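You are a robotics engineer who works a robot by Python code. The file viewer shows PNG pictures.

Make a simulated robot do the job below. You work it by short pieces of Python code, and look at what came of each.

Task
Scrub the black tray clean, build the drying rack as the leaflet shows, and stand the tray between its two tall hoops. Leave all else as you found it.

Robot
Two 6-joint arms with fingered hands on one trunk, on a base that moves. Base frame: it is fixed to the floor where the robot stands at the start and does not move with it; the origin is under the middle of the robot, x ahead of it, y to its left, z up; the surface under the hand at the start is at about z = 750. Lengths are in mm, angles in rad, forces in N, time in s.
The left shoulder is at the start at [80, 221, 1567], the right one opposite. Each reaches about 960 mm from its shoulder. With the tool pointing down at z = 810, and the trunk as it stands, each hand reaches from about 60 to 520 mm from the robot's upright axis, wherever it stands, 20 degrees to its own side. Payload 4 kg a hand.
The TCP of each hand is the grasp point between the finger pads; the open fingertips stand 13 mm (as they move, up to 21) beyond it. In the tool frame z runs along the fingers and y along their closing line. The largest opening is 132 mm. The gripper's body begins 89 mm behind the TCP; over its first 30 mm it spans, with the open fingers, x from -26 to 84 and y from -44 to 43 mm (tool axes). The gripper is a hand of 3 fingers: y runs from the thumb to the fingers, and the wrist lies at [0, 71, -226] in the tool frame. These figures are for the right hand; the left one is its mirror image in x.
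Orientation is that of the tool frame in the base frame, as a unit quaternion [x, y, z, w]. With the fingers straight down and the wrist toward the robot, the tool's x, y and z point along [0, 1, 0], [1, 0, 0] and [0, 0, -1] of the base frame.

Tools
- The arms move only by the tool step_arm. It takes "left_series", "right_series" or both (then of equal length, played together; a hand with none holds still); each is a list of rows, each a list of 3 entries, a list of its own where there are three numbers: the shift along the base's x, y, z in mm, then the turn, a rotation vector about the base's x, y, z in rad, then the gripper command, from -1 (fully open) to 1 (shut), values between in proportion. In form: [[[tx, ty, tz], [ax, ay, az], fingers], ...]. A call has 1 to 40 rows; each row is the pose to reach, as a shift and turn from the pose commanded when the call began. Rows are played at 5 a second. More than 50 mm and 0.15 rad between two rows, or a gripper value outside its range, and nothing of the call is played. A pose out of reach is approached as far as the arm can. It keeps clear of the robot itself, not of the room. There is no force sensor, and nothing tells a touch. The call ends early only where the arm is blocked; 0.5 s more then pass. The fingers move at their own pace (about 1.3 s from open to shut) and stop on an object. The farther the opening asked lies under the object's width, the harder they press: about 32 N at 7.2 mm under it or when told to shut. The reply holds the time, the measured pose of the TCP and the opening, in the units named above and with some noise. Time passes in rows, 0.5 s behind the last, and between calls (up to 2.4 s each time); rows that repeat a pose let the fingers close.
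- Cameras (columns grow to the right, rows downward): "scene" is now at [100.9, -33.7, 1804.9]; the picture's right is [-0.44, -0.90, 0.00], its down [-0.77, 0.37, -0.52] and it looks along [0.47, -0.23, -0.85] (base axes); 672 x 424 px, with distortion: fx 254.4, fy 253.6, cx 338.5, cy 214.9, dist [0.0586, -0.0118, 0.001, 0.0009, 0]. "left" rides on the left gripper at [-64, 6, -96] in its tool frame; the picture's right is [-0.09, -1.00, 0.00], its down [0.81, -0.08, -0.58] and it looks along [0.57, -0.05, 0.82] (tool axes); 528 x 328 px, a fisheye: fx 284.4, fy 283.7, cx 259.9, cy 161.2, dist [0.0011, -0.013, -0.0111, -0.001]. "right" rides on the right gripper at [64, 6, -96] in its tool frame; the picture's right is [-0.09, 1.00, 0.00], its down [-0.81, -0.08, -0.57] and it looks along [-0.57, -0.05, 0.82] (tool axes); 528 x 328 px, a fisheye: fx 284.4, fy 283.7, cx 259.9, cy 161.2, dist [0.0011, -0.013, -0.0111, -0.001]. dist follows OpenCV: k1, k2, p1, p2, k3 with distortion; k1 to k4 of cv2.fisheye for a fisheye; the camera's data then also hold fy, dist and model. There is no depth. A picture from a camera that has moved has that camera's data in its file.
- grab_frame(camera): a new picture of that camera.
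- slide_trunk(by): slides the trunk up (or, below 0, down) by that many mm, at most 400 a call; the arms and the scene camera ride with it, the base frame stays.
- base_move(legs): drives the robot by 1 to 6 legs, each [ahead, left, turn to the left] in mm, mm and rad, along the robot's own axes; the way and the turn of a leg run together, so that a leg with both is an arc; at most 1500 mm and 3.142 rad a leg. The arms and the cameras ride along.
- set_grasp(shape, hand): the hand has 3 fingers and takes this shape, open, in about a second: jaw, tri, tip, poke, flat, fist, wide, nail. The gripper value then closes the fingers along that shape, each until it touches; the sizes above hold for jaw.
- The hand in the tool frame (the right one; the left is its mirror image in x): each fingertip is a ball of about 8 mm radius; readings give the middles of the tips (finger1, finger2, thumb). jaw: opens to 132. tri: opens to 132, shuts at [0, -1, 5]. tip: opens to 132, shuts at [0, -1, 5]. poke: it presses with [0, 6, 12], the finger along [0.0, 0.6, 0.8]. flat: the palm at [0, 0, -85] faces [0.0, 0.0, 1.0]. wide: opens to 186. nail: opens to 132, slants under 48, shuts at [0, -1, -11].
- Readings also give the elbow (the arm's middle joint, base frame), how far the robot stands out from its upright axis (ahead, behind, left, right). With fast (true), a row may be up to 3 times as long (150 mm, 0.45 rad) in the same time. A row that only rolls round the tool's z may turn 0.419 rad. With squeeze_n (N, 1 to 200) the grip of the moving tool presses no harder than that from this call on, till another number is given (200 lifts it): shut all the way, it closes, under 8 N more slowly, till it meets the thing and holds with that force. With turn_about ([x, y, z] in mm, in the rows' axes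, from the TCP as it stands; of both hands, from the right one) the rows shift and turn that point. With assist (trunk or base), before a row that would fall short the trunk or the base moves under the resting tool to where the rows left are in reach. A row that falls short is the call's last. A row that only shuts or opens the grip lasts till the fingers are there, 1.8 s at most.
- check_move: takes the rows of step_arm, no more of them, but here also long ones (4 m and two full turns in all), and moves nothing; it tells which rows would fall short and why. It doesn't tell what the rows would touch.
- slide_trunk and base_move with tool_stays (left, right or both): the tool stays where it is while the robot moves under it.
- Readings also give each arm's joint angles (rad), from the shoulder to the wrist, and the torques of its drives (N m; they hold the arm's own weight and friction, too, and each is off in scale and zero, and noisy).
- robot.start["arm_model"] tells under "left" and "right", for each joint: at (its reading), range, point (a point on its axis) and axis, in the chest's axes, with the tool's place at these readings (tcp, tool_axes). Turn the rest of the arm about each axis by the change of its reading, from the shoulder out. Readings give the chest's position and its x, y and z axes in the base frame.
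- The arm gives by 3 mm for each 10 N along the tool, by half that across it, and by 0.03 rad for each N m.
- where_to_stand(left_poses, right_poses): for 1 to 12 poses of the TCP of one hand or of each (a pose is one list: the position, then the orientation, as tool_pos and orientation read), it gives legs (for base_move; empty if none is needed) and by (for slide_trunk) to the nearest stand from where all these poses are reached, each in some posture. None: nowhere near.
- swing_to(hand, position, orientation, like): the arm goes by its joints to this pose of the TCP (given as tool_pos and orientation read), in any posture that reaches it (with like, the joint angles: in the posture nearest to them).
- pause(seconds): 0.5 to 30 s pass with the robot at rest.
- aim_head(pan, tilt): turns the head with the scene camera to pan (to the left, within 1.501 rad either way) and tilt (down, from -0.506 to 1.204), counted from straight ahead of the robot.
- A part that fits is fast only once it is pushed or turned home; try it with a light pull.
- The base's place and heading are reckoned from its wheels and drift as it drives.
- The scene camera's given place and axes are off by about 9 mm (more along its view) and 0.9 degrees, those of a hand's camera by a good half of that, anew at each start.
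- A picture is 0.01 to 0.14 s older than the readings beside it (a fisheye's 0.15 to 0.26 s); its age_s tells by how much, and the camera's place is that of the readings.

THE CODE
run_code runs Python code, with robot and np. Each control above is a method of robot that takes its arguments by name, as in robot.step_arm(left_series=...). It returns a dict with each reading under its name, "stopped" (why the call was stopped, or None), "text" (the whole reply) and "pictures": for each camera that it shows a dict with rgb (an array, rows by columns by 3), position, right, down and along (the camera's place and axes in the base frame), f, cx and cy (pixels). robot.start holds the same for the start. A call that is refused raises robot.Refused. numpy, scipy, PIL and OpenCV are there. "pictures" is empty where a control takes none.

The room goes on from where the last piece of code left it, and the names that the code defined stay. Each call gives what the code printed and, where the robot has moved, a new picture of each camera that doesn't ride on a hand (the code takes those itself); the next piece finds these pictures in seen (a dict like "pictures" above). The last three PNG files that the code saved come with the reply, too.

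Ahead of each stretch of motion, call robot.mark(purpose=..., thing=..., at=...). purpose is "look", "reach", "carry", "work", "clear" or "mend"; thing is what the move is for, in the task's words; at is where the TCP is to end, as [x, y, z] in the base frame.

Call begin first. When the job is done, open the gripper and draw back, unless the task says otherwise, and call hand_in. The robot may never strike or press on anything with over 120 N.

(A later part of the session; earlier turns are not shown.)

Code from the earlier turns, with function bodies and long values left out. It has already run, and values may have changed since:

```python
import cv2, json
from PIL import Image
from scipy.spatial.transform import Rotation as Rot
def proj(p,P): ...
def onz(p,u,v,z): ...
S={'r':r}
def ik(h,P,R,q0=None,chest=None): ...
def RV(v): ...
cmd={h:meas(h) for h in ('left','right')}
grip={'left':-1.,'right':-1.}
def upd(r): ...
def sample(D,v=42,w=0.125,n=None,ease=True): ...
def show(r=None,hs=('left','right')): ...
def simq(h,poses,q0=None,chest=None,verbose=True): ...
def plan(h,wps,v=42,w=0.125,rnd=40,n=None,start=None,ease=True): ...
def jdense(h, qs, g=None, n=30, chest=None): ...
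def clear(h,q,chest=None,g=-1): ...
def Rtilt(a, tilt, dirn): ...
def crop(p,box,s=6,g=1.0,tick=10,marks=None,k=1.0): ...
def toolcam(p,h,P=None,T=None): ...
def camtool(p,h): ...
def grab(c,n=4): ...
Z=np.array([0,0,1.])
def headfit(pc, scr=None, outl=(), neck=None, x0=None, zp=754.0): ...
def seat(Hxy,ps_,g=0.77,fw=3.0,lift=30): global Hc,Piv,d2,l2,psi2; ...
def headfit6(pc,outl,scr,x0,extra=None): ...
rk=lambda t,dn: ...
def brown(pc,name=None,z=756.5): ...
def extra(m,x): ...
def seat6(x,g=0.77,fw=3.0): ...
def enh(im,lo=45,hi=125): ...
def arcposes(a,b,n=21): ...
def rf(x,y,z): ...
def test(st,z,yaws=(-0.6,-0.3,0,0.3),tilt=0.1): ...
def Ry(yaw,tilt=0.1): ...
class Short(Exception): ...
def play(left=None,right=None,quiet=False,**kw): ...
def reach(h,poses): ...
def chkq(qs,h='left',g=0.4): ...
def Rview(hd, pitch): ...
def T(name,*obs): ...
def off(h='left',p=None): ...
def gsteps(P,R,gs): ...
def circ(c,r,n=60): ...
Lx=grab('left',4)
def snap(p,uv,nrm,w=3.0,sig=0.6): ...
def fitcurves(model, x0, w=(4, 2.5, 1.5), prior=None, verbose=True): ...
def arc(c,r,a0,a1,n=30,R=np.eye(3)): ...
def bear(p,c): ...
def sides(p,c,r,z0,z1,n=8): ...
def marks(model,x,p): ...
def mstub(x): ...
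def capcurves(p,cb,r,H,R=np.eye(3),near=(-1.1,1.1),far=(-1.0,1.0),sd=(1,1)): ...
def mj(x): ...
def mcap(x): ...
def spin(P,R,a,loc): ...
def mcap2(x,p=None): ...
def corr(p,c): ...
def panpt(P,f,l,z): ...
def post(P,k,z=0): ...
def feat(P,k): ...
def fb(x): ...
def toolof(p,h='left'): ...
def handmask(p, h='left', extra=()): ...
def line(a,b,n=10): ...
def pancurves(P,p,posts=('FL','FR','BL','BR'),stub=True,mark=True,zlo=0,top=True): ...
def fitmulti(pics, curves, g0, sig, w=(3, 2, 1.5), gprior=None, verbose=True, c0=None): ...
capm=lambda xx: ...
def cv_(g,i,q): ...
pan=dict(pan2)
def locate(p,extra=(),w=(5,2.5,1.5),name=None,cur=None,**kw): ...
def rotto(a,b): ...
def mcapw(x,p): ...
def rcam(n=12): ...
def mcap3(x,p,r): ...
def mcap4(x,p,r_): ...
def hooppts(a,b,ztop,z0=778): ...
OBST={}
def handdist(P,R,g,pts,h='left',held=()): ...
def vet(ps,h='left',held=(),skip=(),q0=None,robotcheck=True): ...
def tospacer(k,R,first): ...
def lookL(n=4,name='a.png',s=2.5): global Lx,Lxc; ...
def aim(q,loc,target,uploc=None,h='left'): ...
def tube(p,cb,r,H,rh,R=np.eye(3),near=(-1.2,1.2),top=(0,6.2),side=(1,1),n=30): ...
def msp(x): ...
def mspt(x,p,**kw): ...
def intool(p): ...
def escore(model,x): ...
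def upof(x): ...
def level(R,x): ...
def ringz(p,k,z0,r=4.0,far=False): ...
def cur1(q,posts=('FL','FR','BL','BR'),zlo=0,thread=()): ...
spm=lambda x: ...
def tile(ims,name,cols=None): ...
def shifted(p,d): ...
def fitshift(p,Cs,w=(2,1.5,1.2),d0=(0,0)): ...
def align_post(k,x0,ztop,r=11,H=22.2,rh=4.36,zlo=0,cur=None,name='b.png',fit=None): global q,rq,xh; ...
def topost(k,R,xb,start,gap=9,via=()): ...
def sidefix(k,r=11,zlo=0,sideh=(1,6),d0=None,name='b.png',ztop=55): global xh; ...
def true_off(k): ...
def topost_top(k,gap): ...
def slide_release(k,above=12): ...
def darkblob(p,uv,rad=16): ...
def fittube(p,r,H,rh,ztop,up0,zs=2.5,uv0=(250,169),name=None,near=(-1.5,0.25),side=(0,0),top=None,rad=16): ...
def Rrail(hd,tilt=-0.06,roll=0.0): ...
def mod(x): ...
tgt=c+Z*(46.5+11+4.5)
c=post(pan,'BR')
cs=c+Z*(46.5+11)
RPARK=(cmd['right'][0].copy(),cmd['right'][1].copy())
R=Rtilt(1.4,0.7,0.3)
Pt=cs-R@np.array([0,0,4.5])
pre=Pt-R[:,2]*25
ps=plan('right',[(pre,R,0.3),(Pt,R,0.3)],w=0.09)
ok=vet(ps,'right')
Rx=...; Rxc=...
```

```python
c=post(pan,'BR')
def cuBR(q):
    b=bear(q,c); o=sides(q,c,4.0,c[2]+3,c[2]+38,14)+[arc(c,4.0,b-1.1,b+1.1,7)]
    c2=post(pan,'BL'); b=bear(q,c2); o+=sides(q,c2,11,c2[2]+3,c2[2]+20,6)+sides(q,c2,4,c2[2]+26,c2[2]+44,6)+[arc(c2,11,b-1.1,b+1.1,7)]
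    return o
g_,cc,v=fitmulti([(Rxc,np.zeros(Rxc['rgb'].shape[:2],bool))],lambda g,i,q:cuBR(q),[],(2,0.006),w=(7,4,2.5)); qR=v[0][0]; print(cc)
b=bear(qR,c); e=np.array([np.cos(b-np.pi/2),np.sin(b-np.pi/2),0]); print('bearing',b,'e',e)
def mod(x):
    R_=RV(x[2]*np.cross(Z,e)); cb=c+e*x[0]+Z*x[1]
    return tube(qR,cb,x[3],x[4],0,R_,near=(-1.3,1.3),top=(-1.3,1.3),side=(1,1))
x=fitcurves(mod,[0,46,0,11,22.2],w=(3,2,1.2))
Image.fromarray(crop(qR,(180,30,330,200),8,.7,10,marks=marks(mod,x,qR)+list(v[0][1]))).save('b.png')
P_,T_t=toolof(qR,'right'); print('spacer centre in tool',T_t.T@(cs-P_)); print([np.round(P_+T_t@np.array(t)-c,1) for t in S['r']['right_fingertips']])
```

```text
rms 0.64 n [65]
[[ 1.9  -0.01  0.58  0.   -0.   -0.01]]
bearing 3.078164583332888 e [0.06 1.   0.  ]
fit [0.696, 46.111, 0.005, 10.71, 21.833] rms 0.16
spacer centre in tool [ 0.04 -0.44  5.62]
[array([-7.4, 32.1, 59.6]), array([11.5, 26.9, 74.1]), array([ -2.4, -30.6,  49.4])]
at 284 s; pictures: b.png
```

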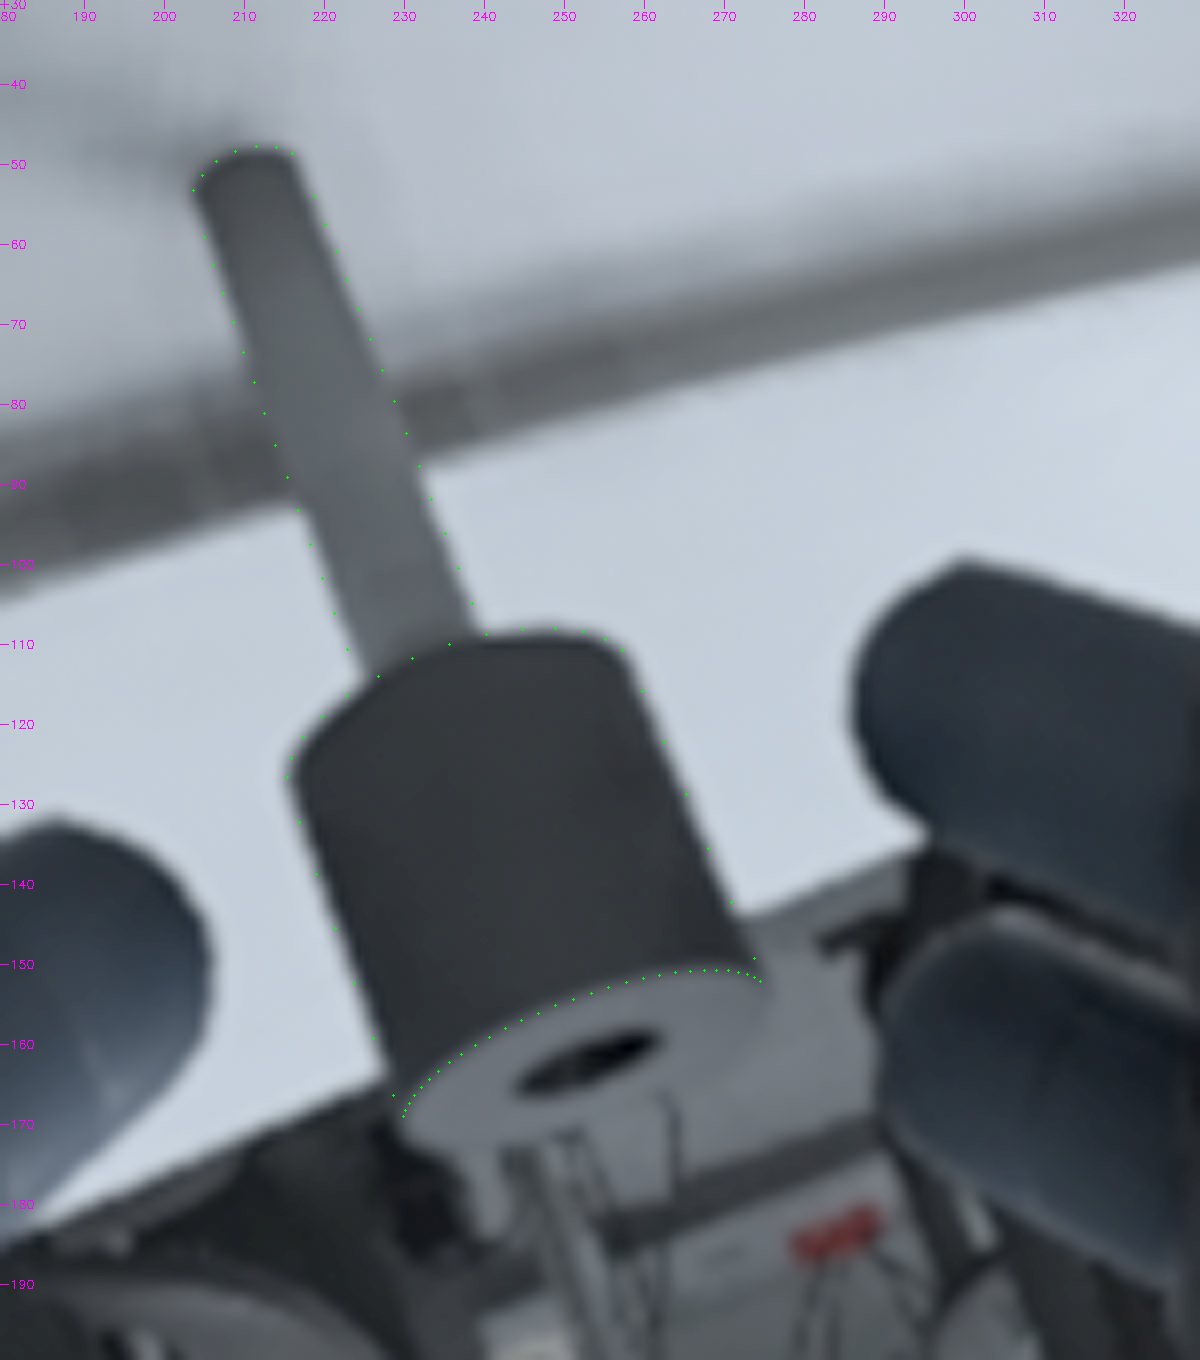

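```python
t1=P_+T_t@np.array(S['r']['right_fingertips'][0])-c
u=np.array([np.cos(1.27),np.sin(1.27),0]); P0,R0=cmd['right']
at=lambda r:P0+(u*r+Z*53-t1)
ps=plan('right',[(at(22.5),R0)],v=8)+[(at(r),R0,0.3) for r in (21.2,20.2,19.4,18.6,17.8,17.2)]
print(reach('right',ps)[:100])
robot.mark(purpose='mend',thing='spacer stuck on back right post',at=[float(v) for v in ps[-1][0]])
play(right=ps)
Rx=grab('right',4); Image.fromarray(crop(Rx,(0,0,528,328),2.5,.75,20)).save('a.png')
```

```text
right hand would fall short: row 3, 4, 5, 6, 7, 8, 9, 10 (row 3: the arm is stretched; short by 8.0 
NOTE ['right hand out of reach, approached as far as the arm can: row 3 (row 3: the arm is stretched; short by 9.0 mm and 0.0 rad)']
right t 285.5 pos [948.1 -18.4 816.8] err [-8.29 10.78  4.01] rot [-0.001, 0.001, 0.004] gap 46.1 q [-0.69  0.58  0.    0.18 -1.   -0.79 -0.01] tq [-1.14 17.5   0.54  5.22 -0.48 -0.01  0.12]
Traceback (most recent call last):
  File "code185", line 7, in <module>
    play(right=ps)
    ~~~~^^^^^^^^^^
  File "code103", line 17, in play
    raise Short(str(r['stopped']))
Short: None
at 285 s; pictures: scene
```

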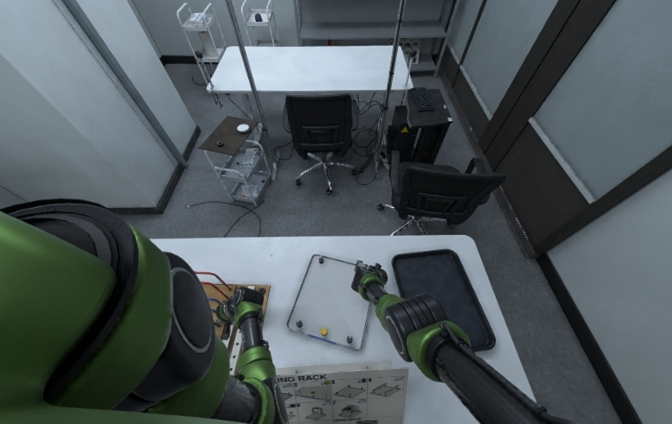

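```python
def locR():
    global Rx,Rxc,qR
    Rx=grab('right',6); Rxc=toolcam(Rx,'right',*camtool(Rx,'right'))
    g_,cc,v=fitmulti([(Rxc,np.zeros(Rxc['rgb'].shape[:2],bool))],lambda g,i,q:cuBR(q),[],(2,0.006),w=(7,4,2.5)); qR=v[0][0]; print(cc)
    Image.fromarray(crop(Rx,(0,0,528,328),2.5,.75,20,marks=v[0][1])).save('a.png')
    P_,T_t=toolof(qR,'right'); print([np.round(P_+T_t@np.array(t)-c,1) for t in S['r']['right_fingertips']]); return P_,T_t
P_,T_t=locR()
P0,R0=cmd['right']; tl=np.array(S['r']['right_fingertips'][0]); off=P0-P_; A=T_t@R0.T
for (a,tilt,d) in ((1.5,0.8,0.45),(1.6,0.75,0.5),(1.7,0.7,0.5),(1.6,0.85,0.4)):
    R1=Rtilt(a,tilt,d)
    at=lambda r:c+u*r+Z*54-A@R1@tl+off
    ps=plan('right',[(at(22.5),R1)],v=8,w=0.06)+[(at(r),R1,0.3) for r in (21.2,20.2,19.4,18.6,17.8,17.2)]
    print((a,tilt,d),[np.round(ps[-1][0]-off+A@R1@np.array(t)-c,1) for t in S['r']['right_fingertips']]); vet(ps,'right')
```

```text
rms 0.58 n [65]
[[ 1.23  1.71  0.39  0.   -0.   -0.01]]
[array([-1.5, 29.4, 57.3]), array([17.6, 22.7, 71.3]), array([  3.9, -34.9,  46.5])]
(1.5, 0.8, 0.45) [array([ 5.1, 16.4, 54. ]), array([23.7, 10.7, 69.1]), array([ 18.4, -46. ,  39.6])]
right rows 10 worst err 3.1 max jump 0.07 end [-0.6   0.53  0.    0.21 -1.16 -0.6   0.03] min [-0.67  0.53  0.    0.21 -1.16 -0.76 -0.03] max [-0.6   0.56  0.    0.21 -1.01 -0.6   0.03]
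  leaf 110 arms 203 {'postBR': (2, 9), 'postBR_sp': (2, 9)} every row is in reach
(1.6, 0.75, 0.5) [array([ 5.1, 16.4, 54. ]), array([24.5, 13.2, 68.8]), array([ 23.3, -45.3,  42.4])]
right rows 11 worst err 2.8 max jump 0.05 end [-0.59  0.54  0.    0.21 -1.16 -0.59 -0.09] min [-0.67  0.54  0.    0.21 -1.16 -0.77 -0.09] max [-0.59  0.56  0.    0.21 -1.01 -0.59 -0.05]
  leaf 116 arms 203 {'postBR': (2, 10), 'postBR_sp': (2, 10)} every row is in reach
(1.7, 0.7, 0.5) [array([ 5.1, 16.4, 54. ]), array([24.8, 15.8, 68.7]), array([ 27.8, -44.5,  47.2])]
right rows 12 worst err 3.1 max jump 0.04 end [-0.6   0.55  0.    0.21 -1.2  -0.61 -0.16] min [-0.67  0.55  0.    0.21 -1.2  -0.78 -0.16] max [-0.6   0.56  0.    0.21 -1.01 -0.61 -0.05]
  leaf 120 arms 202 {'postBR': (2, 11), 'postBR_sp': (2, 11)} every row is in reach
(1.6, 0.85, 0.4) [array([ 5.1, 16.4, 54. ]), array([22.4, 12.9, 71.1]), array([ 22.6, -46.1,  46. ])]
right rows 12 worst err 5.2 max jump 0.08 end [-0.62  0.51  0.    0.21 -1.38 -0.63  0.19] min [-0.68  0.51  0.    0.21 -1.38 -0.78 -0.02] max [-0.62  0.56  0.    0.21 -1.03 -0.63  0.19]
  leaf 97 arms 201 {'postBR': (2, 11), 'postBR_sp': (2, 11)} right hand would fall short: row 5, 6, 7, 8, 9, 10, 11 (row 5: the arm is stretched; short by 4.0 mm and 0.035 rad; the last pose is in reach with the trunk moved by -100.0 mm; with assist the robot looks for a place from which th
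at 285 s; pictures: scene, a.png
```

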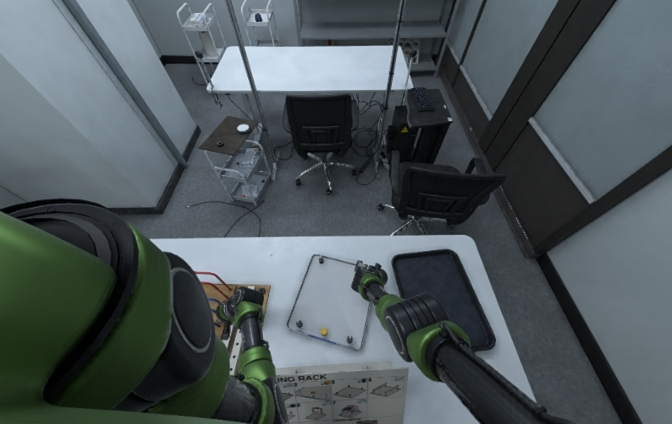

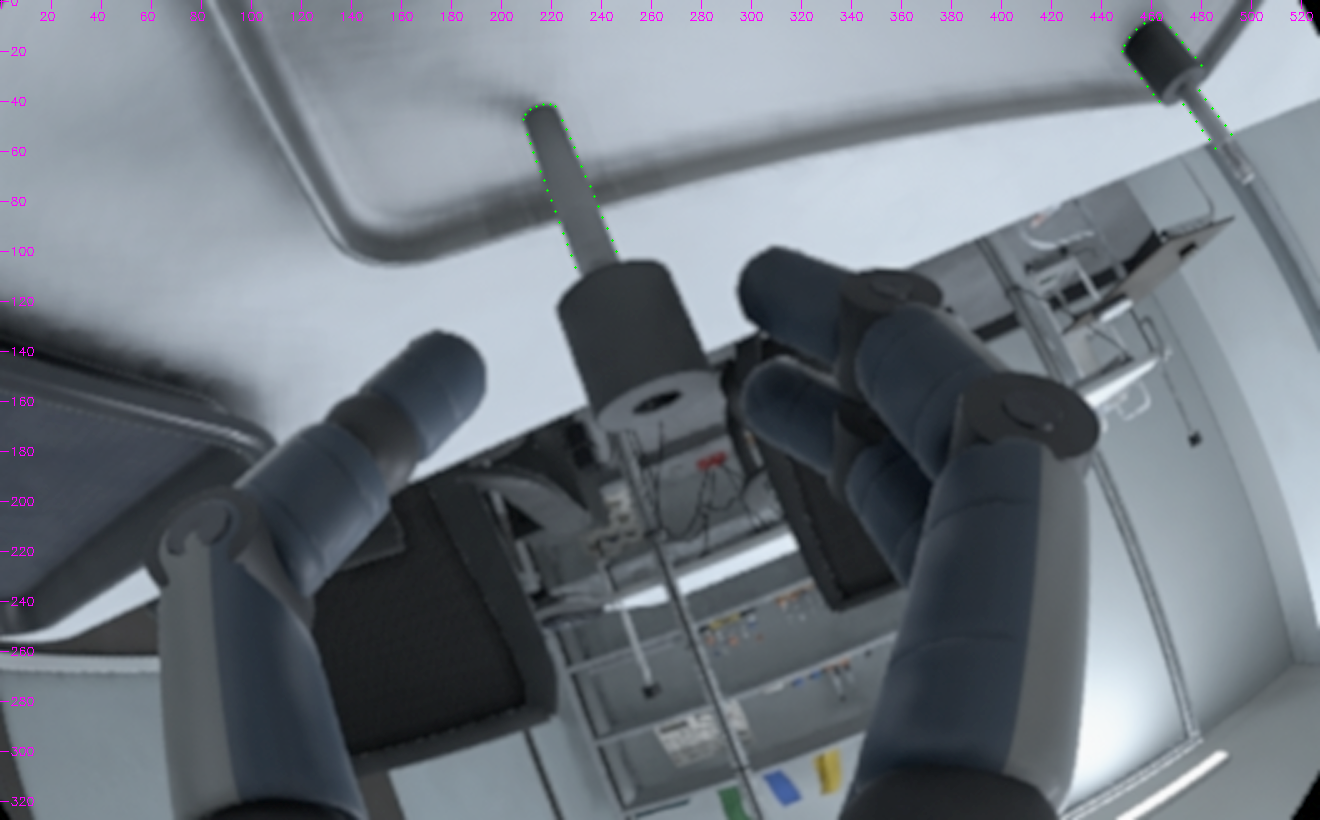

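```python
best=None
for (a,tilt,d) in ((1.55,0.75,0.65),(1.6,0.75,0.75),(1.5,0.8,0.7)):
    R1=Rtilt(a,tilt,d)
    at=lambda r:c+u*r+Z*54-A@R1@tl+off
    ps=plan('right',[(at(22.5),R1)],v=8,w=0.07)+[(at(r),R1,0.3) for r in (21.2,20.2,19.4,18.6,17.8,17.2)]
    print((a,tilt,d),[np.round(ps[-1][0]-off+A@R1@np.array(t)-c,1) for t in S['r']['right_fingertips']]); qs=simq('right',ps); t=reach('right',ps); print(t[:60])
    if best is None and t.startswith('every') and qs[-1][3]>0.3: best=ps
if best:
    robot.mark(purpose='mend',thing='spacer stuck on back right post',at=[float(v) for v in best[-1][0]])
    play(right=best); P_,T_t=locR()
```

```text
(1.55, 0.75, 0.65) [array([ 5.1, 16.4, 54. ]), array([25.5, 11.6, 66.9]), array([ 22.4, -43.5,  34.2])]
right rows 11 worst err 4.2 max jump 0.08 end [-0.53  0.55  0.    0.21 -0.93 -0.49 -0.3 ] min [-0.66  0.55  0.    0.21 -0.99 -0.76 -0.3 ] max [-0.53  0.56  0.    0.21 -0.93 -0.49 -0.06]
right hand would fall short: row 5, 6, 7 (row 5: the arm is 
(1.6, 0.75, 0.75) [array([ 5.1, 16.4, 54. ]), array([26.1, 12.6, 66.3]), array([ 25.7, -41.7,  32.2])]
right rows 12 worst err 6.7 max jump 0.1 end [-0.5   0.56  0.    0.21 -0.84 -0.44 -0.45] min [-0.66  0.54  0.    0.21 -0.99 -0.76 -0.45] max [-0.5   0.56  0.    0.26 -0.84 -0.44 -0.07]
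right hand would fall short: row 5, 6, 7, 8, 9, 10, 11, 12 (
(1.5, 0.8, 0.7) [array([ 5.1, 16.4, 54. ]), array([25.4, 10.1, 66.3]), array([ 21. , -41.9,  29. ])]
right rows 12 worst err 6.0 max jump 0.1 end [-0.5   0.54  0.    0.21 -0.83 -0.43 -0.35] min [-0.66  0.52  0.    0.21 -0.98 -0.76 -0.35] max [-0.5   0.56  0.    0.27 -0.83 -0.43 -0.06]
right hand would fall short: row 5, 6, 7, 8, 9, 10, 11, 12 (
at 285 s; pictures: scene
```

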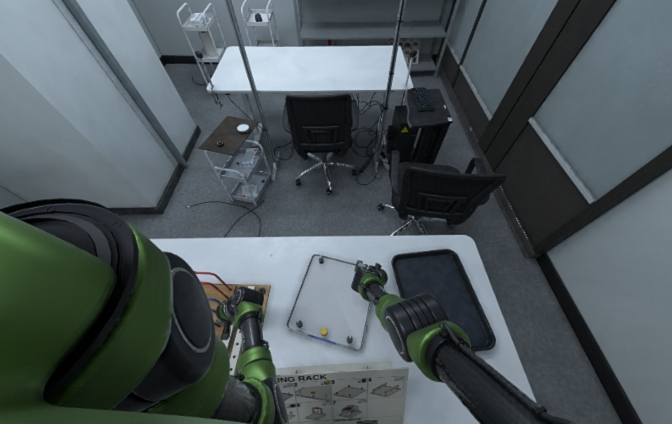

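```python
P0,R0=cmd['right']; P1=P0+np.array([1.0,0,1.0])
robot.mark(purpose='mend',thing='spacer stuck on back right post',at=[float(v) for v in P1])
play(right=[(P1,R0,0.55),(P1,R0,0.61),(P1,R0,0.67)],squeeze_n=3); P_,T_t=locR()
```

```text
right t 287.2 pos [947.9 -17.1 818.8] err [-1.2  1.3  1. ] rot [0.003, 0.0, -0.001] gap 23.1 q [-0.69  0.53  0.    0.28 -0.96 -0.83 -0.08] tq [-1.37 16.87  0.76  5.52 -0.43 -0.07  0.07]
rms 0.61 n [50]
[[ 1.77  0.63 -0.28 -0.   -0.   -0.  ]]
[array([-1.7, 17.5, 56.1]), array([17.3, 11.6, 71.4]), array([  4.6, -22.3,  52.3])]
at 287 s; pictures: scene, a.png
```

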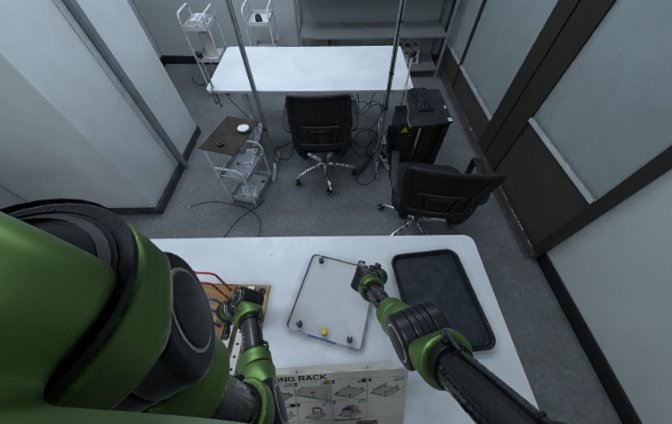

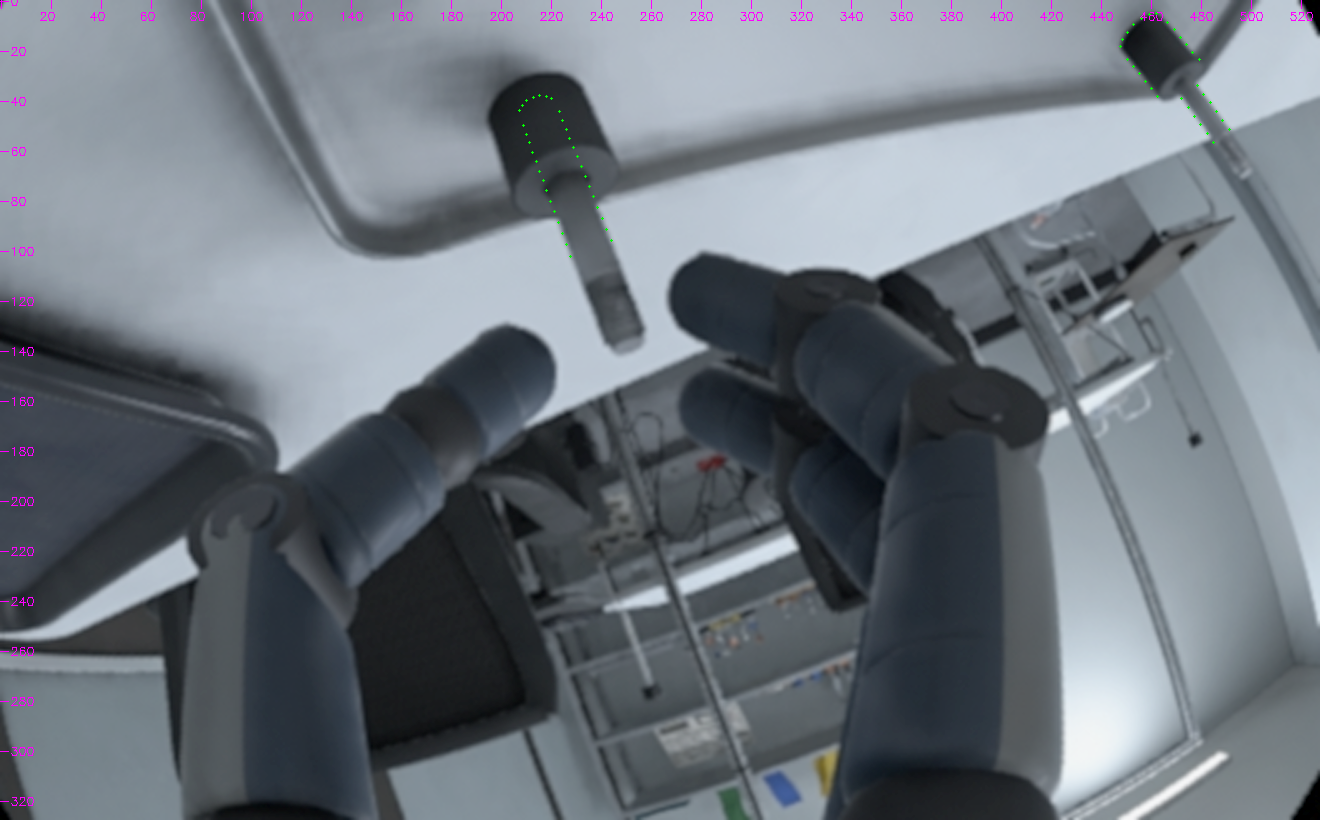

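```python
OBST.pop('postBR_sp',None)
def simview(P,R,g,h='right'):
    y=8.3+33*(1-g); p=dict(Rx); p['r']=dict(Rx['r']); p['r'][h+'_fingertips']=[[12,y,5],[-12,y,5],[0,-y-1,4]]
    return toolcam(p,h,P,R),handmask(p,h)
res=[]
for cx in (740,770,800):
  for cy in (-200,-240):
    for cz in (850,880):
      for tilt in (0.85,1.0,1.15):
        for d in (1.1,1.25,1.4):
          for da in (0,-0.25):
            R=Rtilt(d+np.pi/2+da,tilt,d); P=np.array([cx,cy,cz])-R@np.array([64,6,-96])
            q_,e=ik('right',P,R,np.array([-0.1,0.1,0,1.0,0.3,-0.7,-2.6]))
            if e>0.5: continue
            cam_,m=simview(P,R,-1); dm=cv2.distanceTransform((~m).astype(np.uint8),cv2.DIST_L2,3)
            uv=proj(cam_,np.array([post(pan,k,z) for k in ('FL','FR','BL','BR') for z in (10,60,90)]))
            inside=np.minimum.reduce([uv[:,0],527-uv[:,0],uv[:,1],327-uv[:,1]])
            if inside.min()<0: continue
            mg=min(inside.min(),dm[uv[:,1].astype(int),uv[:,0].astype(int)].min())
            res.append((round(float(mg)),cx,cy,cz,tilt,d,da,np.round(q_,2).tolist(),int(clear('right',q_,None,-1)['leaf']),np.round(P).tolist()))
for r in sorted(res,reverse=True)[:25]: print(r)
```

```text
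at 287 s; pictures: none, as the robot has not moved
```

```python
for (cx,cy,cz,tilt,d,da) in ((770,-240,870,1.0,1.25,0),(770,-240,870,1.0,1.1,-.25),(770,-240,870,0.85,1.1,-.25),(760,-260,880,0.9,1.0,-.3),(720,-220,880,0.9,0.9,-.2),(700,-200,880,0.9,0.8,0)):
    R=Rtilt(d+np.pi/2+da,tilt,d); P=np.array([cx,cy,cz])-R@np.array([64,6,-96])
    for q0 in ([-0.1,0.1,0,1.0,0.3,-0.7,-2.6],[-0.3,0.1,0,1.0,-1.5,-0.5,-0.3],[-0.3,0.1,0,1.0,-2.5,0.5,0.3]):
        q_,e=ik('right',P,R,np.array(q0)); print((cx,cy,cz,tilt,d,da),round(e,1),np.round(q_,2),int(clear('right',q_,None,-1)['leaf']))
    cam_,m=simview(P,R,-1); print(np.round(proj(cam_,np.array([post(pan,k,60) for k in ('FL','FR','BL','BR')]))).tolist())
print(RPARK[1], Rtilt(2.46,0.75,1.45))
```

```text
(770, -240, 870, 1.0, 1.25, 0) 66.9 [-0.08 -0.15  0.    1.39  0.74 -0.5  -2.99] 75
(770, -240, 870, 1.0, 1.25, 0) 0.0 [ 0.13 -0.03  0.    1.05 -1.63  0.76 -0.75] 92
(770, -240, 870, 1.0, 1.25, 0) 0.0 [ 0.13 -0.03  0.    1.05 -1.63  0.76 -0.75] 92
[[388.0, 108.0], [439.0, 83.0], [226.0, 120.0], [170.0, 104.0]]
(770, -240, 870, 1.0, 1.1, -0.25) 22.0 [ 0.02 -0.07  0.    1.22  0.92 -0.48 -2.99] 86
(770, -240, 870, 1.0, 1.1, -0.25) 0.0 [ 0.08 -0.03  0.    1.1  -1.87  0.52 -0.24] 88
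(770, -240, 870, 1.0, 1.1, -0.25) 0.0 [ 0.08 -0.03  0.    1.1  -1.87  0.52 -0.24] 88
[[453.0, 64.0], [493.0, 28.0], [298.0, 111.0], [239.0, 108.0]]
(770, -240, 870, 0.85, 1.1, -0.25) 7.8 [-0.01 -0.05  0.    1.17  0.82 -0.42 -2.99] 79
(770, -240, 870, 0.85, 1.1, -0.25) 0.0 [ 0.01 -0.04  0.    1.13 -2.18  0.43 -0.01] 80
(770, -240, 870, 0.85, 1.1, -0.25) 0.0 [ 0.01 -0.04  0.    1.13 -2.18  0.43 -0.01] 80
[[464.0, 101.0], [503.0, 61.0], [310.0, 152.0], [252.0, 146.0]]
(760, -260, 880, 0.9, 1.0, -0.3) 0.5 [ 0.08 -0.06  0.    1.2   0.89 -0.44 -2.99] 93
(760, -260, 880, 0.9, 1.0, -0.3) 0.0 [ 0.09 -0.06  0.    1.2  -2.24  0.44  0.14] 94
(760, -260, 880, 0.9, 1.0, -0.3) 0.0 [ 0.09 -0.06  0.    1.2  -2.24  0.44  0.14] 94
[[482.0, 68.0], [509.0, 27.0], [338.0, 123.0], [283.0, 119.0]]
(720, -220, 880, 0.9, 0.9, -0.2) 0.0 [-0.03 -0.22  0.    1.33  0.89 -0.26 -2.94] 57
(720, -220, 880, 0.9, 0.9, -0.2) 0.0 [-0.03 -0.22  0.    1.33 -2.25  0.27  0.2 ] 57
(720, -220, 880, 0.9, 0.9, -0.2) 0.0 [-0.03 -0.22  0.    1.33 -2.25  0.27  0.2 ] 57
[[477.0, 82.0], [499.0, 40.0], [321.0, 129.0], [248.0, 126.0]]
(700, -200, 880, 0.9, 0.8, 0) 6.5 [-0.18 -0.31  0.    1.39  0.91 -0.05 -2.99] 10
(700, -200, 880, 0.9, 0.8, 0) 0.0 [-0.14 -0.3   0.    1.36 -1.44  0.09 -0.64] 16
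(700, -200, 880, 0.9, 0.8, 0) 0.0 [-0.14 -0.3   0.    1.36 -1.44  0.09 -0.64] 16
[[470.0, 114.0], [492.0, 74.0], [305.0, 136.0], [224.0, 123.0]]
[[-0.72 -0.69  0.08]
 [-0.46  0.56  0.68]
 [-0.51  0.46 -0.73]] [[-0.6  -0.79  0.08]
 [-0.55  0.49  0.68]
 [-0.58  0.36 -0.73]]
at 287 s; pictures: none, as the robot has not moved
```

```python
res=[]
for cx in (770,800,830):
  for cy in (-220,-250):
    for cz in (860,885):
      for tilt in (0.95,1.05,1.15):
        for d in (1.2,1.35,1.5):
          for da in (0.1,-0.1):
            R=Rtilt(d+np.pi/2+da,tilt,d); P=np.array([cx,cy,cz])-R@np.array([64,6,-96])
            q_,e=ik('right',P,R,np.array([0.1,0,0,1.0,-1.6,0.7,-.7]))
            if e>0.5: continue
            cam_,m=simview(P,R,-1); dm=cv2.distanceTransform((~m).astype(np.uint8),cv2.DIST_L2,3)
            uv=proj(cam_,np.array([post(pan,k,z) for k in ('FL','FR','BL','BR') for z in (10,60,85)]))
            inside=np.minimum.reduce([uv[:,0],527-uv[:,0],uv[:,1],327-uv[:,1]])
            if inside.min()<0: continue
            mg=min(inside.min(),dm[uv[:,1].astype(int),uv[:,0].astype(int)].min())
            res.append((round(float(mg)),cx,cy,cz,tilt,d,da,np.round(q_,2).tolist(),int(clear('right',q_,None,-1)['leaf']),np.round(P).tolist()))
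for r in sorted(res,reverse=True)[:14]: print(r)
```

```text
(26, 770, -250, 885, 1.05, 1.5, 0.1, [0.23, 0.03, 0.0, 1.0, -1.71, 1.14, -0.87], 114, [778.0, -135.0, 893.0])
(24, 770, -250, 860, 1.15, 1.5, 0.1, [0.26, 0.15, 0.0, 0.72, -1.6, 1.2, -1.01], 116, [778.0, -136.0, 879.0])
(20, 770, -250, 885, 0.95, 1.5, 0.1, [0.2, 0.0, 0.0, 1.07, -1.78, 1.06, -0.86], 111, [778.0, -135.0, 881.0])
(20, 770, -250, 860, 1.05, 1.5, 0.1, [0.23, 0.1, 0.0, 0.82, -1.66, 1.12, -0.99], 111, [778.0, -135.0, 868.0])
(18, 770, -220, 885, 1.05, 1.5, 0.1, [0.14, -0.01, 0.0, 1.05, -1.68, 1.06, -0.85], 98, [778.0, -105.0, 893.0])
(18, 770, -220, 885, 0.95, 1.5, 0.1, [0.11, -0.03, 0.0, 1.1, -1.75, 0.99, -0.84], 93, [778.0, -105.0, 881.0])
(17, 770, -220, 860, 1.15, 1.5, 0.1, [0.18, 0.1, 0.0, 0.79, -1.56, 1.14, -0.99], 103, [778.0, -106.0, 879.0])
(17, 770, -220, 860, 1.05, 1.5, 0.1, [0.14, 0.06, 0.0, 0.88, -1.62, 1.06, -0.98], 96, [778.0, -105.0, 868.0])
(12, 770, -250, 885, 1.05, 1.5, -0.1, [0.2, 0.04, 0.0, 1.04, -1.83, 1.03, -0.62], 113, [790.0, -137.0, 892.0])
(11, 800, -250, 885, 1.05, 1.5, -0.1, [0.16, 0.12, 0.0, 0.93, -1.8, 0.99, -0.63], 110, [820.0, -137.0, 892.0])
(10, 830, -250, 885, 1.05, 1.5, -0.1, [0.13, 0.22, 0.0, 0.8, -1.77, 0.96, -0.66], 115, [850.0, -137.0, 892.0])
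(8, 830, -220, 885, 0.95, 1.5, -0.1, [0.02, 0.15, 0.0, 0.92, -1.84, 0.83, -0.59], 98, [850.0, -106.0, 880.0])
(8, 830, -220, 860, 1.05, 1.5, -0.1, [0.05, 0.26, 0.0, 0.64, -1.64, 0.88, -0.8], 105, [850.0, -107.0, 867.0])
(6, 770, -220, 885, 0.95, 1.35, -0.1, [0.05, -0.05, 0.0, 1.16, -1.85, 0.74, -0.5], 87, [807.0, -111.0, 880.0])
at 287 s; pictures: none, as the robot has not moved
```

```python
lookL(8,name=None)
HX=[-137.4,-100,-60,-20,20,60,100,137.4]
def railfr(x):  # x: cx,cy,ztop,heading,pitch,roll -> origin, axes
    return np.array(x[:3]),RV([0,0,x[3]])@RV([0,x[4],0])@RV([x[5],0,0])
def railcur(O,A,holes=range(8),W=13.0,Lh=153.5,s0=-50,s1=150,end=True,ra=(4.5,5.5),re=4.5,hx=None):
    hx=hx or HX; f=lambda X:O+np.asarray(X,float)@A.T; o=[]; a=np.linspace(0,6.1,20)
    for i in holes:
        rx,ry=(re,re) if i in (0,7) else ra
        o.append(f(np.c_[hx[i]+rx*np.cos(a),ry*np.sin(a),0*a]))
    o+=[f(line([s0,s*W,0],[s1,s*W,0],30)) for s in (1,-1)]
    if end: o.append(f(line([Lh,-W+2,0],[Lh,W-2,0],6)))
    return o
for nm,uv in dict(h3=(245,84),h4=(240.5,160),h5=(237.5,218),h6=(235.5,260.5),h7=(234,289.5),r2a=(344.5,69),r2c=(314,203.5),r2d=(302,248.5),r2e=(293,280)).items(): print(nm,onz(Lxc,*uv,781.5))
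m=handmask(Lxc)
def cv(g,i,q): 
    return railcur(*railfr([g[0],g[1],g[2],g[3],0,0]),holes=range(3,8),W=g[4],Lh=g[5],ra=(g[6],g[7]),re=g[8])+railcur(*railfr([g[9],g[10],g[2],g[11],0,0]),holes=(3,5,6,7),W=g[4],Lh=g[5],ra=(g[6],g[7]),re=g[8],s0=-40,end=False)
g,cc,v=fitmulti([(Lxc,m)],cv,[692,451,781.5,0.045,13,153.5,4.5,5.5,4.5,678,498,0.045],(0.01,0.004),w=(7,4,2,1.5)); print(np.round(g,3).tolist(),cc)
Image.fromarray(crop(Lx,(130,0,420,328),5,.9,20,marks=v[0][1])).save('a.png')
```

```text
cam-cmd [ 0.57  1.69 -3.26] [[-11.9, 26.9, 5.7], [12.8, 27.4, 4.7], [-0.3, -29.1, 3.6]] 38.4
h3 [669.21 448.17 781.5 ]
h4 [709.24 450.4  781.5 ]
h5 [749.28 452.51 781.5 ]
h6 [789.42 454.52 781.5 ]
h7 [826.49 456.13 781.5 ]
r2a [655.61 493.78 781.5 ]
r2c [736.09 496.96 781.5 ]
r2d [776.32 498.92 781.5 ]
r2e [813.95 500.86 781.5 ]
rms 0.41 n [294]
[689.524, 448.049, 783.907, 0.05, 12.927, 140.597, 4.186, 5.254, 4.129, 676.11, 492.75, 0.045] [[ 0.    0.   -0.   -0.01 -0.01  0.  ]]
at 287 s; pictures: a.png
```

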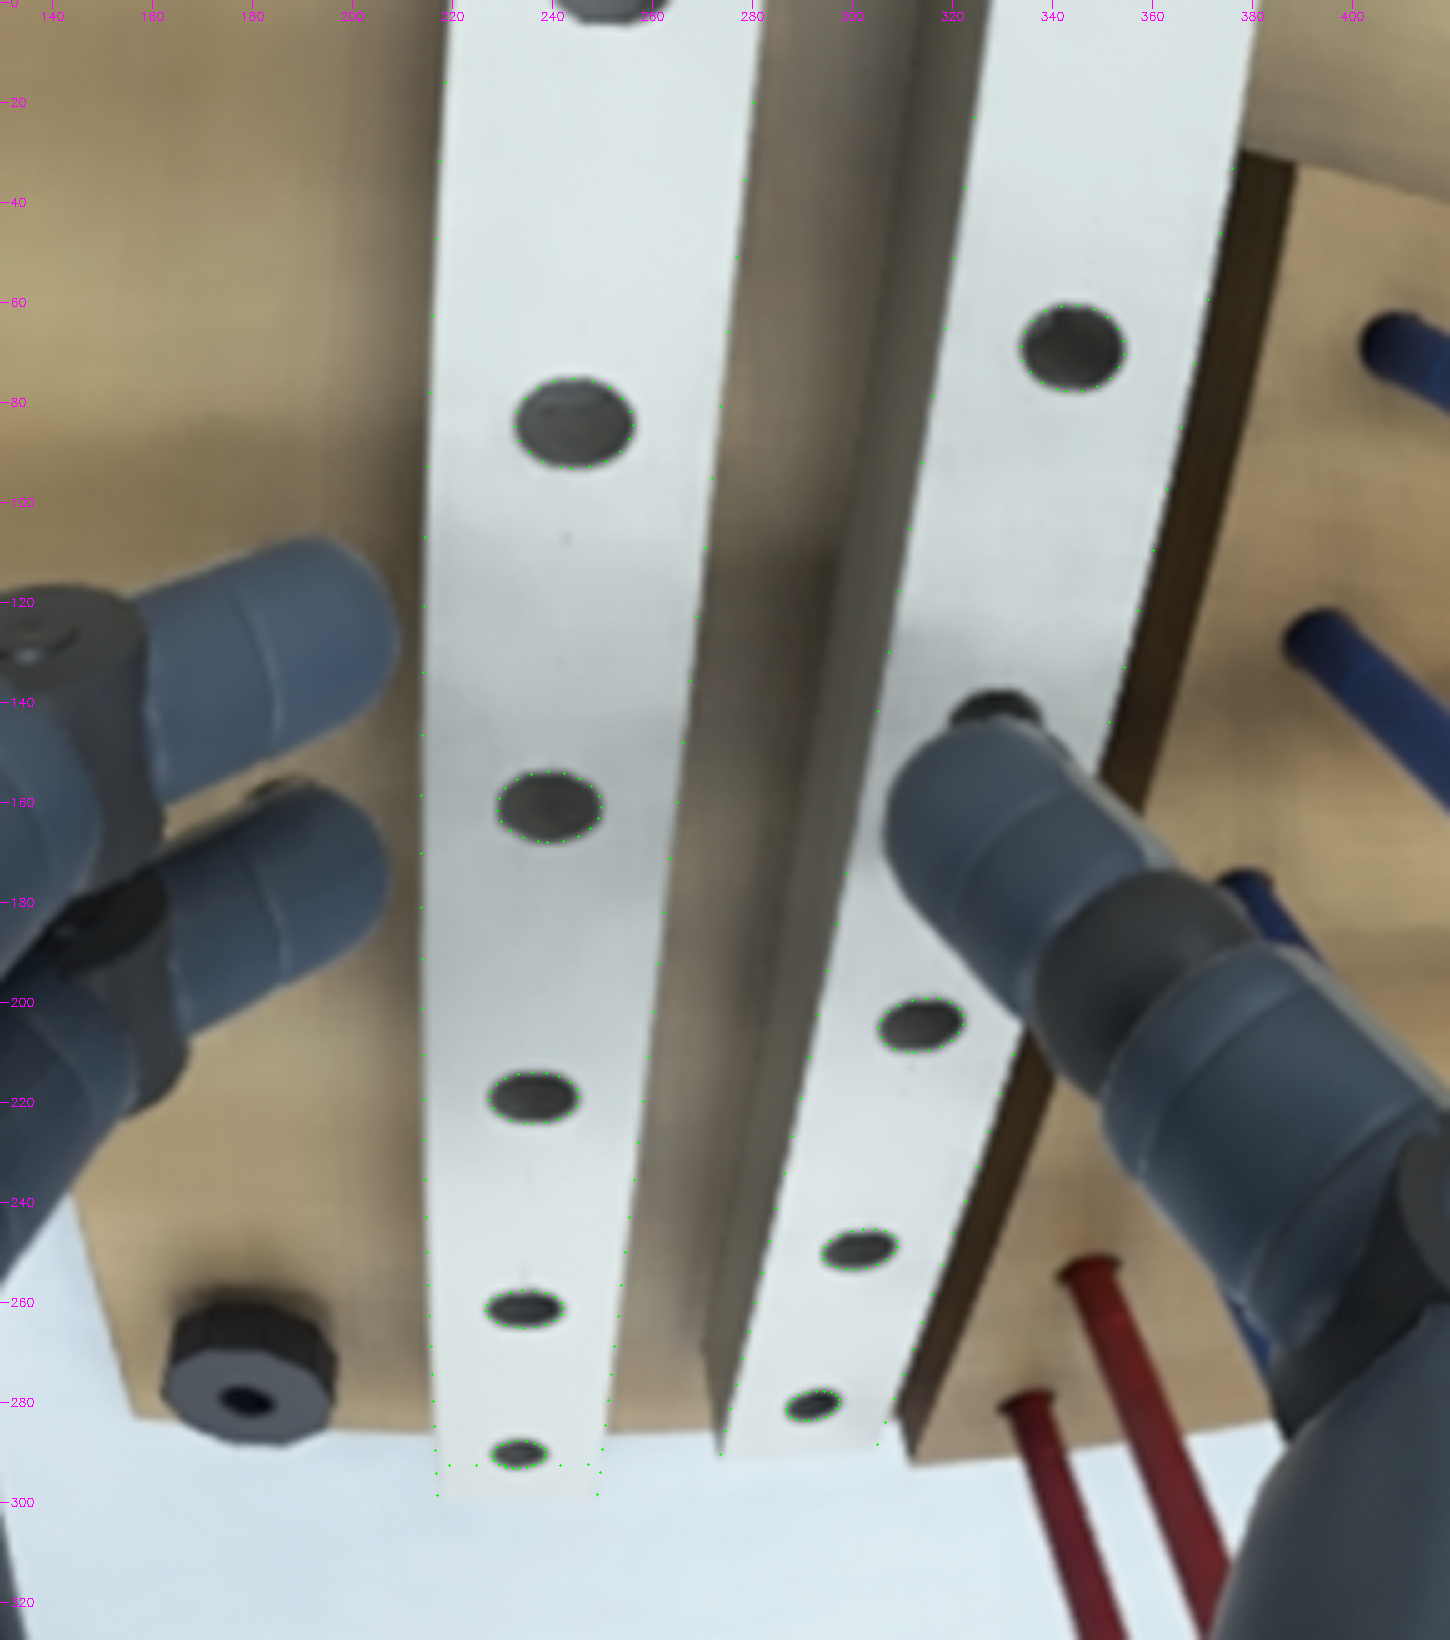

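```python
qL=v[0][0]; P_,T_t=toolof(qL); O1,A1=railfr([g[0],g[1],g[2],g[3],0,0]); O2,A2=railfr([g[9],g[10],g[2],g[11],0,0])
print('tool in rail frame',A1.T@(P_-O1),np.round(A1.T@T_t,3)); print('peg',A1.T@(onz(qL,185,157,766)-O1),'knob',A1.T@(onz(qL,179,280,774)-O1))
CL=(post(pan,'FL')+post(pan,'BL'))/2; CR=(post(pan,'FR')+post(pan,'BR'))/2
for nm,C in (('L',CL),('R',CR)):
  for tilt in (-0.08,0,0.1):
    for roll in (0,0.1,-0.1):
      o=[]
      for z in (795,850):
        q_,e=ik('left',np.r_[C[:2],z],Rrail(pan['psi'],tilt,roll),np.array([0,0.1,0,1.0,-0.9,-1,-1.6])); o.append((round(e,1),np.round(q_,2).tolist(),int(clear('left',q_,None,0.6)['leaf'])))
      print(nm,tilt,roll,o)
```

```text
tool in rail frame [ 3.84  3.94 28.6 ] [[ 1.   -0.01 -0.07]
 [ 0.   -1.    0.09]
 [-0.07 -0.09 -0.99]]
peg [ 28.98 -30.41 -17.91] knob [138.66 -43.39  -9.91]
L -0.08 0 [(np.float64(0.0), [-0.07, 0.07, 0.0, 1.04, -0.7, -1.36, -1.22], 94), (np.float64(0.0), [-0.07, -0.02, 0.0, 1.31, -0.68, -1.51, -1.34], 96)]
L -0.08 0.1 [(np.float64(0.0), [-0.13, 0.09, 0.0, 0.97, -0.77, -1.41, -1.13], 95), (np.float64(0.0), [-0.13, 0.0, 0.0, 1.27, -0.76, -1.56, -1.27], 95)]
L -0.08 -0.1 [(np.float64(0.0), [-0.0, 0.05, 0.0, 1.08, -0.62, -1.31, -1.31], 95), (np.float64(0.0), [-0.0, -0.03, 0.0, 1.35, -0.6, -1.46, -1.42], 97)]
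L 0 0 [(np.float64(0.0), [-0.08, 0.01, 0.0, 1.11, -0.72, -1.32, -1.16], 82), (np.float64(0.0), [-0.08, -0.07, 0.0, 1.37, -0.7, -1.46, -1.29], 86)]
L 0 0.1 [(np.float64(0.0), [-0.14, 0.04, 0.0, 1.04, -0.8, -1.38, -1.08], 82), (np.float64(0.0), [-0.14, -0.05, 0.0, 1.32, -0.78, -1.51, -1.21], 85)]
L 0 -0.1 [(np.float64(0.0), [-0.01, -0.01, 0.0, 1.15, -0.63, -1.26, -1.26], 82), (np.float64(0.0), [-0.01, -0.08, 0.0, 1.4, -0.61, -1.41, -1.37], 88)]
L 0.1 0 [(np.float64(0.0), [-0.09, -0.05, 0.0, 1.17, -0.75, -1.26, -1.08], 69), (np.float64(0.0), [-0.09, -0.12, 0.0, 1.42, -0.72, -1.39, -1.21], 77)]
L 0.1 0.1 [(np.float64(0.0), [-0.16, -0.02, 0.0, 1.11, -0.83, -1.32, -1.0], 69), (np.float64(0.0), [-0.16, -0.1, 0.0, 1.38, -0.8, -1.45, -1.14], 76)]
L 0.1 -0.1 [(np.float64(0.0), [-0.01, -0.07, 0.0, 1.21, -0.66, -1.19, -1.18], 70), (np.float64(0.0), [-0.01, -0.14, 0.0, 1.46, -0.63, -1.34, -1.29], 79)]
R -0.08 0 [(np.float64(0.0), [-0.55, 0.34, 0.0, 0.65, -0.51, -1.51, -0.81], 116), (np.float64(0.0), [-0.55, 0.21, 0.0, 1.03, -0.52, -1.73, -0.93], 109)]
R -0.08 0.1 [(np.float64(0.0), [-0.59, 0.48, 0.0, 0.37, -0.56, -1.48, -0.7], 136), (np.float64(0.0), [-0.59, 0.27, 0.0, 0.92, -0.57, -1.77, -0.88], 113)]
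R -0.08 -0.1 [(np.float64(0.0), [-0.51, 0.27, 0.0, 0.79, -0.46, -1.48, -0.88], 109), (np.float64(0.0), [-0.51, 0.16, 0.0, 1.12, -0.46, -1.68, -0.98], 107)]
R 0 0 [(np.float64(0.0), [-0.58, 0.28, 0.0, 0.75, -0.54, -1.51, -0.76], 101), (np.float64(0.0), [-0.58, 0.16, 0.0, 1.1, -0.55, -1.71, -0.88], 99)]
R 0 0.1 [(np.float64(0.0), [-0.62, 0.37, 0.0, 0.57, -0.59, -1.53, -0.68], 112), (np.float64(0.0), [-0.62, 0.22, 0.0, 1.0, -0.6, -1.76, -0.83], 102)]
R 0 -0.1 [(np.float64(0.0), [-0.53, 0.21, 0.0, 0.87, -0.49, -1.46, -0.82], 95), (np.float64(0.0), [-0.53, 0.11, 0.0, 1.18, -0.49, -1.65, -0.92], 97)]
R 0.1 0 [(np.float64(0.0), [-0.61, 0.21, 0.0, 0.84, -0.58, -1.5, -0.68], 86), (np.float64(0.0), [-0.61, 0.11, 0.0, 1.16, -0.58, -1.68, -0.8], 89)]
R 0.1 0.1 [(np.float64(0.0), [-0.65, 0.29, 0.0, 0.69, -0.63, -1.54, -0.61], 93), (np.float64(0.0), [-0.65, 0.17, 0.0, 1.07, -0.64, -1.73, -0.76], 91)]
R 0.1 -0.1 [(np.float64(0.0), [-0.56, 0.15, 0.0, 0.95, -0.53, -1.44, -0.73], 82), (np.float64(0.0), [-0.56, 0.06, 0.0, 1.24, -0.52, -1.62, -0.84], 87)]
at 287 s; pictures: none, as the robot has not moved
```

```python
def tocmd(q,Pw,Rw,h='left'):
    P_,T_t=toolof(q,h); c=q.get('cmd',cmd[h]); return c[0]+(Pw-P_),Rw@T_t.T@c[1]
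def inrail(q,O,A,loc,tilt=-0.06,roll=0.04,g=0.5):
    return (*tocmd(q,O+A@np.array(loc,float),A@Rrail(0,tilt,roll)),g)
Rv=Rtilt(1.5+np.pi/2+0.1,1.15,1.5); Pv=np.array([770,-250,860.])-Rv@np.array([64,6,-96]); qv,e=ik('right',Pv,Rv,np.array([0.1,0,0,1.0,-1.6,0.7,-.7]))
P0,R0=cmd['right']; q1,e=ik('right',P0-R0[:,2]*38+Z*8,R0,np.array(S['r']['right_joint angles']))
D=jdense('right',[q1,qv],g=-1); D=[(p,R,max(-1,0.67-(0.4*min(i/6,1))-1.27*max(i-25,0)/30)) for i,(p,R,g) in enumerate(D)]
psr=sample(D,v=36,w=0.11); okr=vet(psr,'right')
psl=plan('left',[inrail(qL,O1,A1,(0,-3,14))],v=12); okl=vet(psl,'left')
if okr and okl:
    robot.mark(purpose='clear',thing='spacer on back right post',at=[float(v) for v in psr[-1][0]])
    play(right=psr,left=[(*cmd['left'],grip['left'])]*(len(psr)-len(psl))+psl,squeeze_n=18)
    lookL(6); Rx=grab('right',8); Rxc=toolcam(Rx,'right',*camtool(Rx,'right'))
    Image.fromarray(crop(Rx,(0,0,528,328),3,.75,20,marks=[u for C in pancurves(pan,Rxc,stub=False,mark=False) for u in proj(Rxc,C)])).save('b.png')
```

```text
right rows 20 worst err 0.0 max jump 0.39 end [ 0.26  0.15  0.    0.72 -1.6   1.2  -1.01] min [-0.68  0.15  0.    0.44 -1.6  -1.03 -1.01] max [ 0.26  0.46  0.    0.89 -0.77  1.2  -0.15]
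  leaf 53 arms 201 {'postBR': (5, 0)} right hand would fall short: row 12, 13 (row 12: the arm can't take that pose from this posture; short by 11.0 mm and 0.122 rad; another posture of the arm reaches the last pose; with assist the robot looks for a place from which 
left rows 3 worst err 0.0 max jump 0.03 end [ 0.81 -0.29  0.    1.4  -0.86 -0.96 -1.62] min [ 0.79 -0.3   0.    1.4  -0.9  -0.99 -1.62] max [ 0.81 -0.29  0.    1.43 -0.86 -0.96 -1.61]
  leaf 53 arms 198 {'hoop1': (28, 0)} every row is in reach
at 287 s; pictures: scene
```

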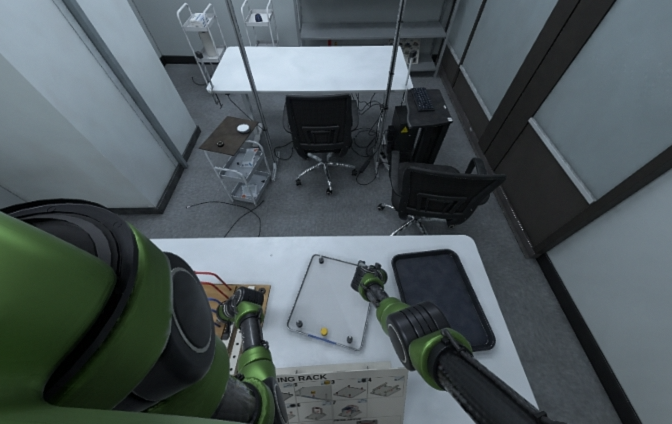

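```python
P0,R0=cmd['right']
psr=[(P0,R0,0.4)]+plan('right',[(P0-R0[:,2]*45+Z*14,R0,0.0),(P0+np.array([-75,-45,75]),R0,-1)],start=(P0,R0,0.4),v=36); okr=vet(psr,'right')
if okr:
    robot.mark(purpose='clear',thing='spacer on back right post',at=[float(v) for v in Pv])
    play(right=psr,left=[(*cmd['left'],grip['left'])]*(len(psr)-len(psl))+psl,squeeze_n=18)
    cl=cmd['left']
    r=upd(robot.swing_to(hand='right',position=Pv.tolist(),orientation=Rot.from_matrix(Rv).as_quat().tolist(),like=[float(x) for x in qv])); cmd['right']=(Pv,Rv); show(r); print(r['chest position'])
    lookL(6); Rx=grab('right',8); Rxc=toolcam(Rx,'right',*camtool(Rx,'right'))
    Image.fromarray(crop(Rx,(0,0,528,328),3,.75,20,marks=[u for C in pancurves(pan,Rxc,stub=False,mark=False) for u in proj(Rxc,C)])).save('b.png')
```

```text
right rows 7 worst err 94.3 max jump 0.17 end [-0.8   0.64  0.    0.04 -1.05 -1.1   0.18] min [-0.8   0.56  0.    0.04 -1.05 -1.1  -0.04] max [-0.68  0.66  0.    0.21 -0.99 -0.79  0.18]
  leaf 124 arms 173 {'postBR': (11, 0)} every row is in reach
left t 289.8 pos [687.3 445.  798.3] err [-1.21  1.12 -2.6 ] rot [-0.002, -0.0, 0.001] gap 32.5 q [ 0.82 -0.29  0.    1.39 -0.86 -0.94 -1.63] tq [ 0.23  2.16  0.6   4.33 -0.66  0.04 -0.05]
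right t 289.8 pos [873.9 -60.8 895. ] err [-0.2  2.6  2.2] rot [0.003, -0.002, -0.003] gap 131.0 q [-0.66 -0.01  0.    1.34 -0.7  -1.17 -0.56] tq [-1.43  8.52  0.59  7.98 -0.6   0.24  0.13]
left t 293.5 pos [687.  444.9 798.7] err [-1.51  1.02 -2.2 ] rot [0.0, -0.0, 0.001] gap 32.5 q [ 0.83 -0.29  0.    1.4  -0.86 -0.94 -1.63] tq [ 0.15  1.52  0.62  4.69 -0.55  0.03 -0.1 ]
right t 293.5 pos [ 776.6 -136.   879.8] err [-1.04  0.37  0.34] rot [0.001, 0.0, 0.001] gap 131.3 q [ 0.26  0.14  0.    0.74 -1.61  1.2  -1.  ] tq [-0.95  9.32  0.37  5.98  0.53  0.68  0.2 ]
[389.3, 60.5, 1579.9]
cam-cmd [ 1.05  2.34 -0.81] [[-12.2, 23.9, 6.5], [12.1, 26.0, 5.4], [0.0, -26.1, 4.2]] 32.5
at 294 s; pictures: scene, a.png, b.png
```

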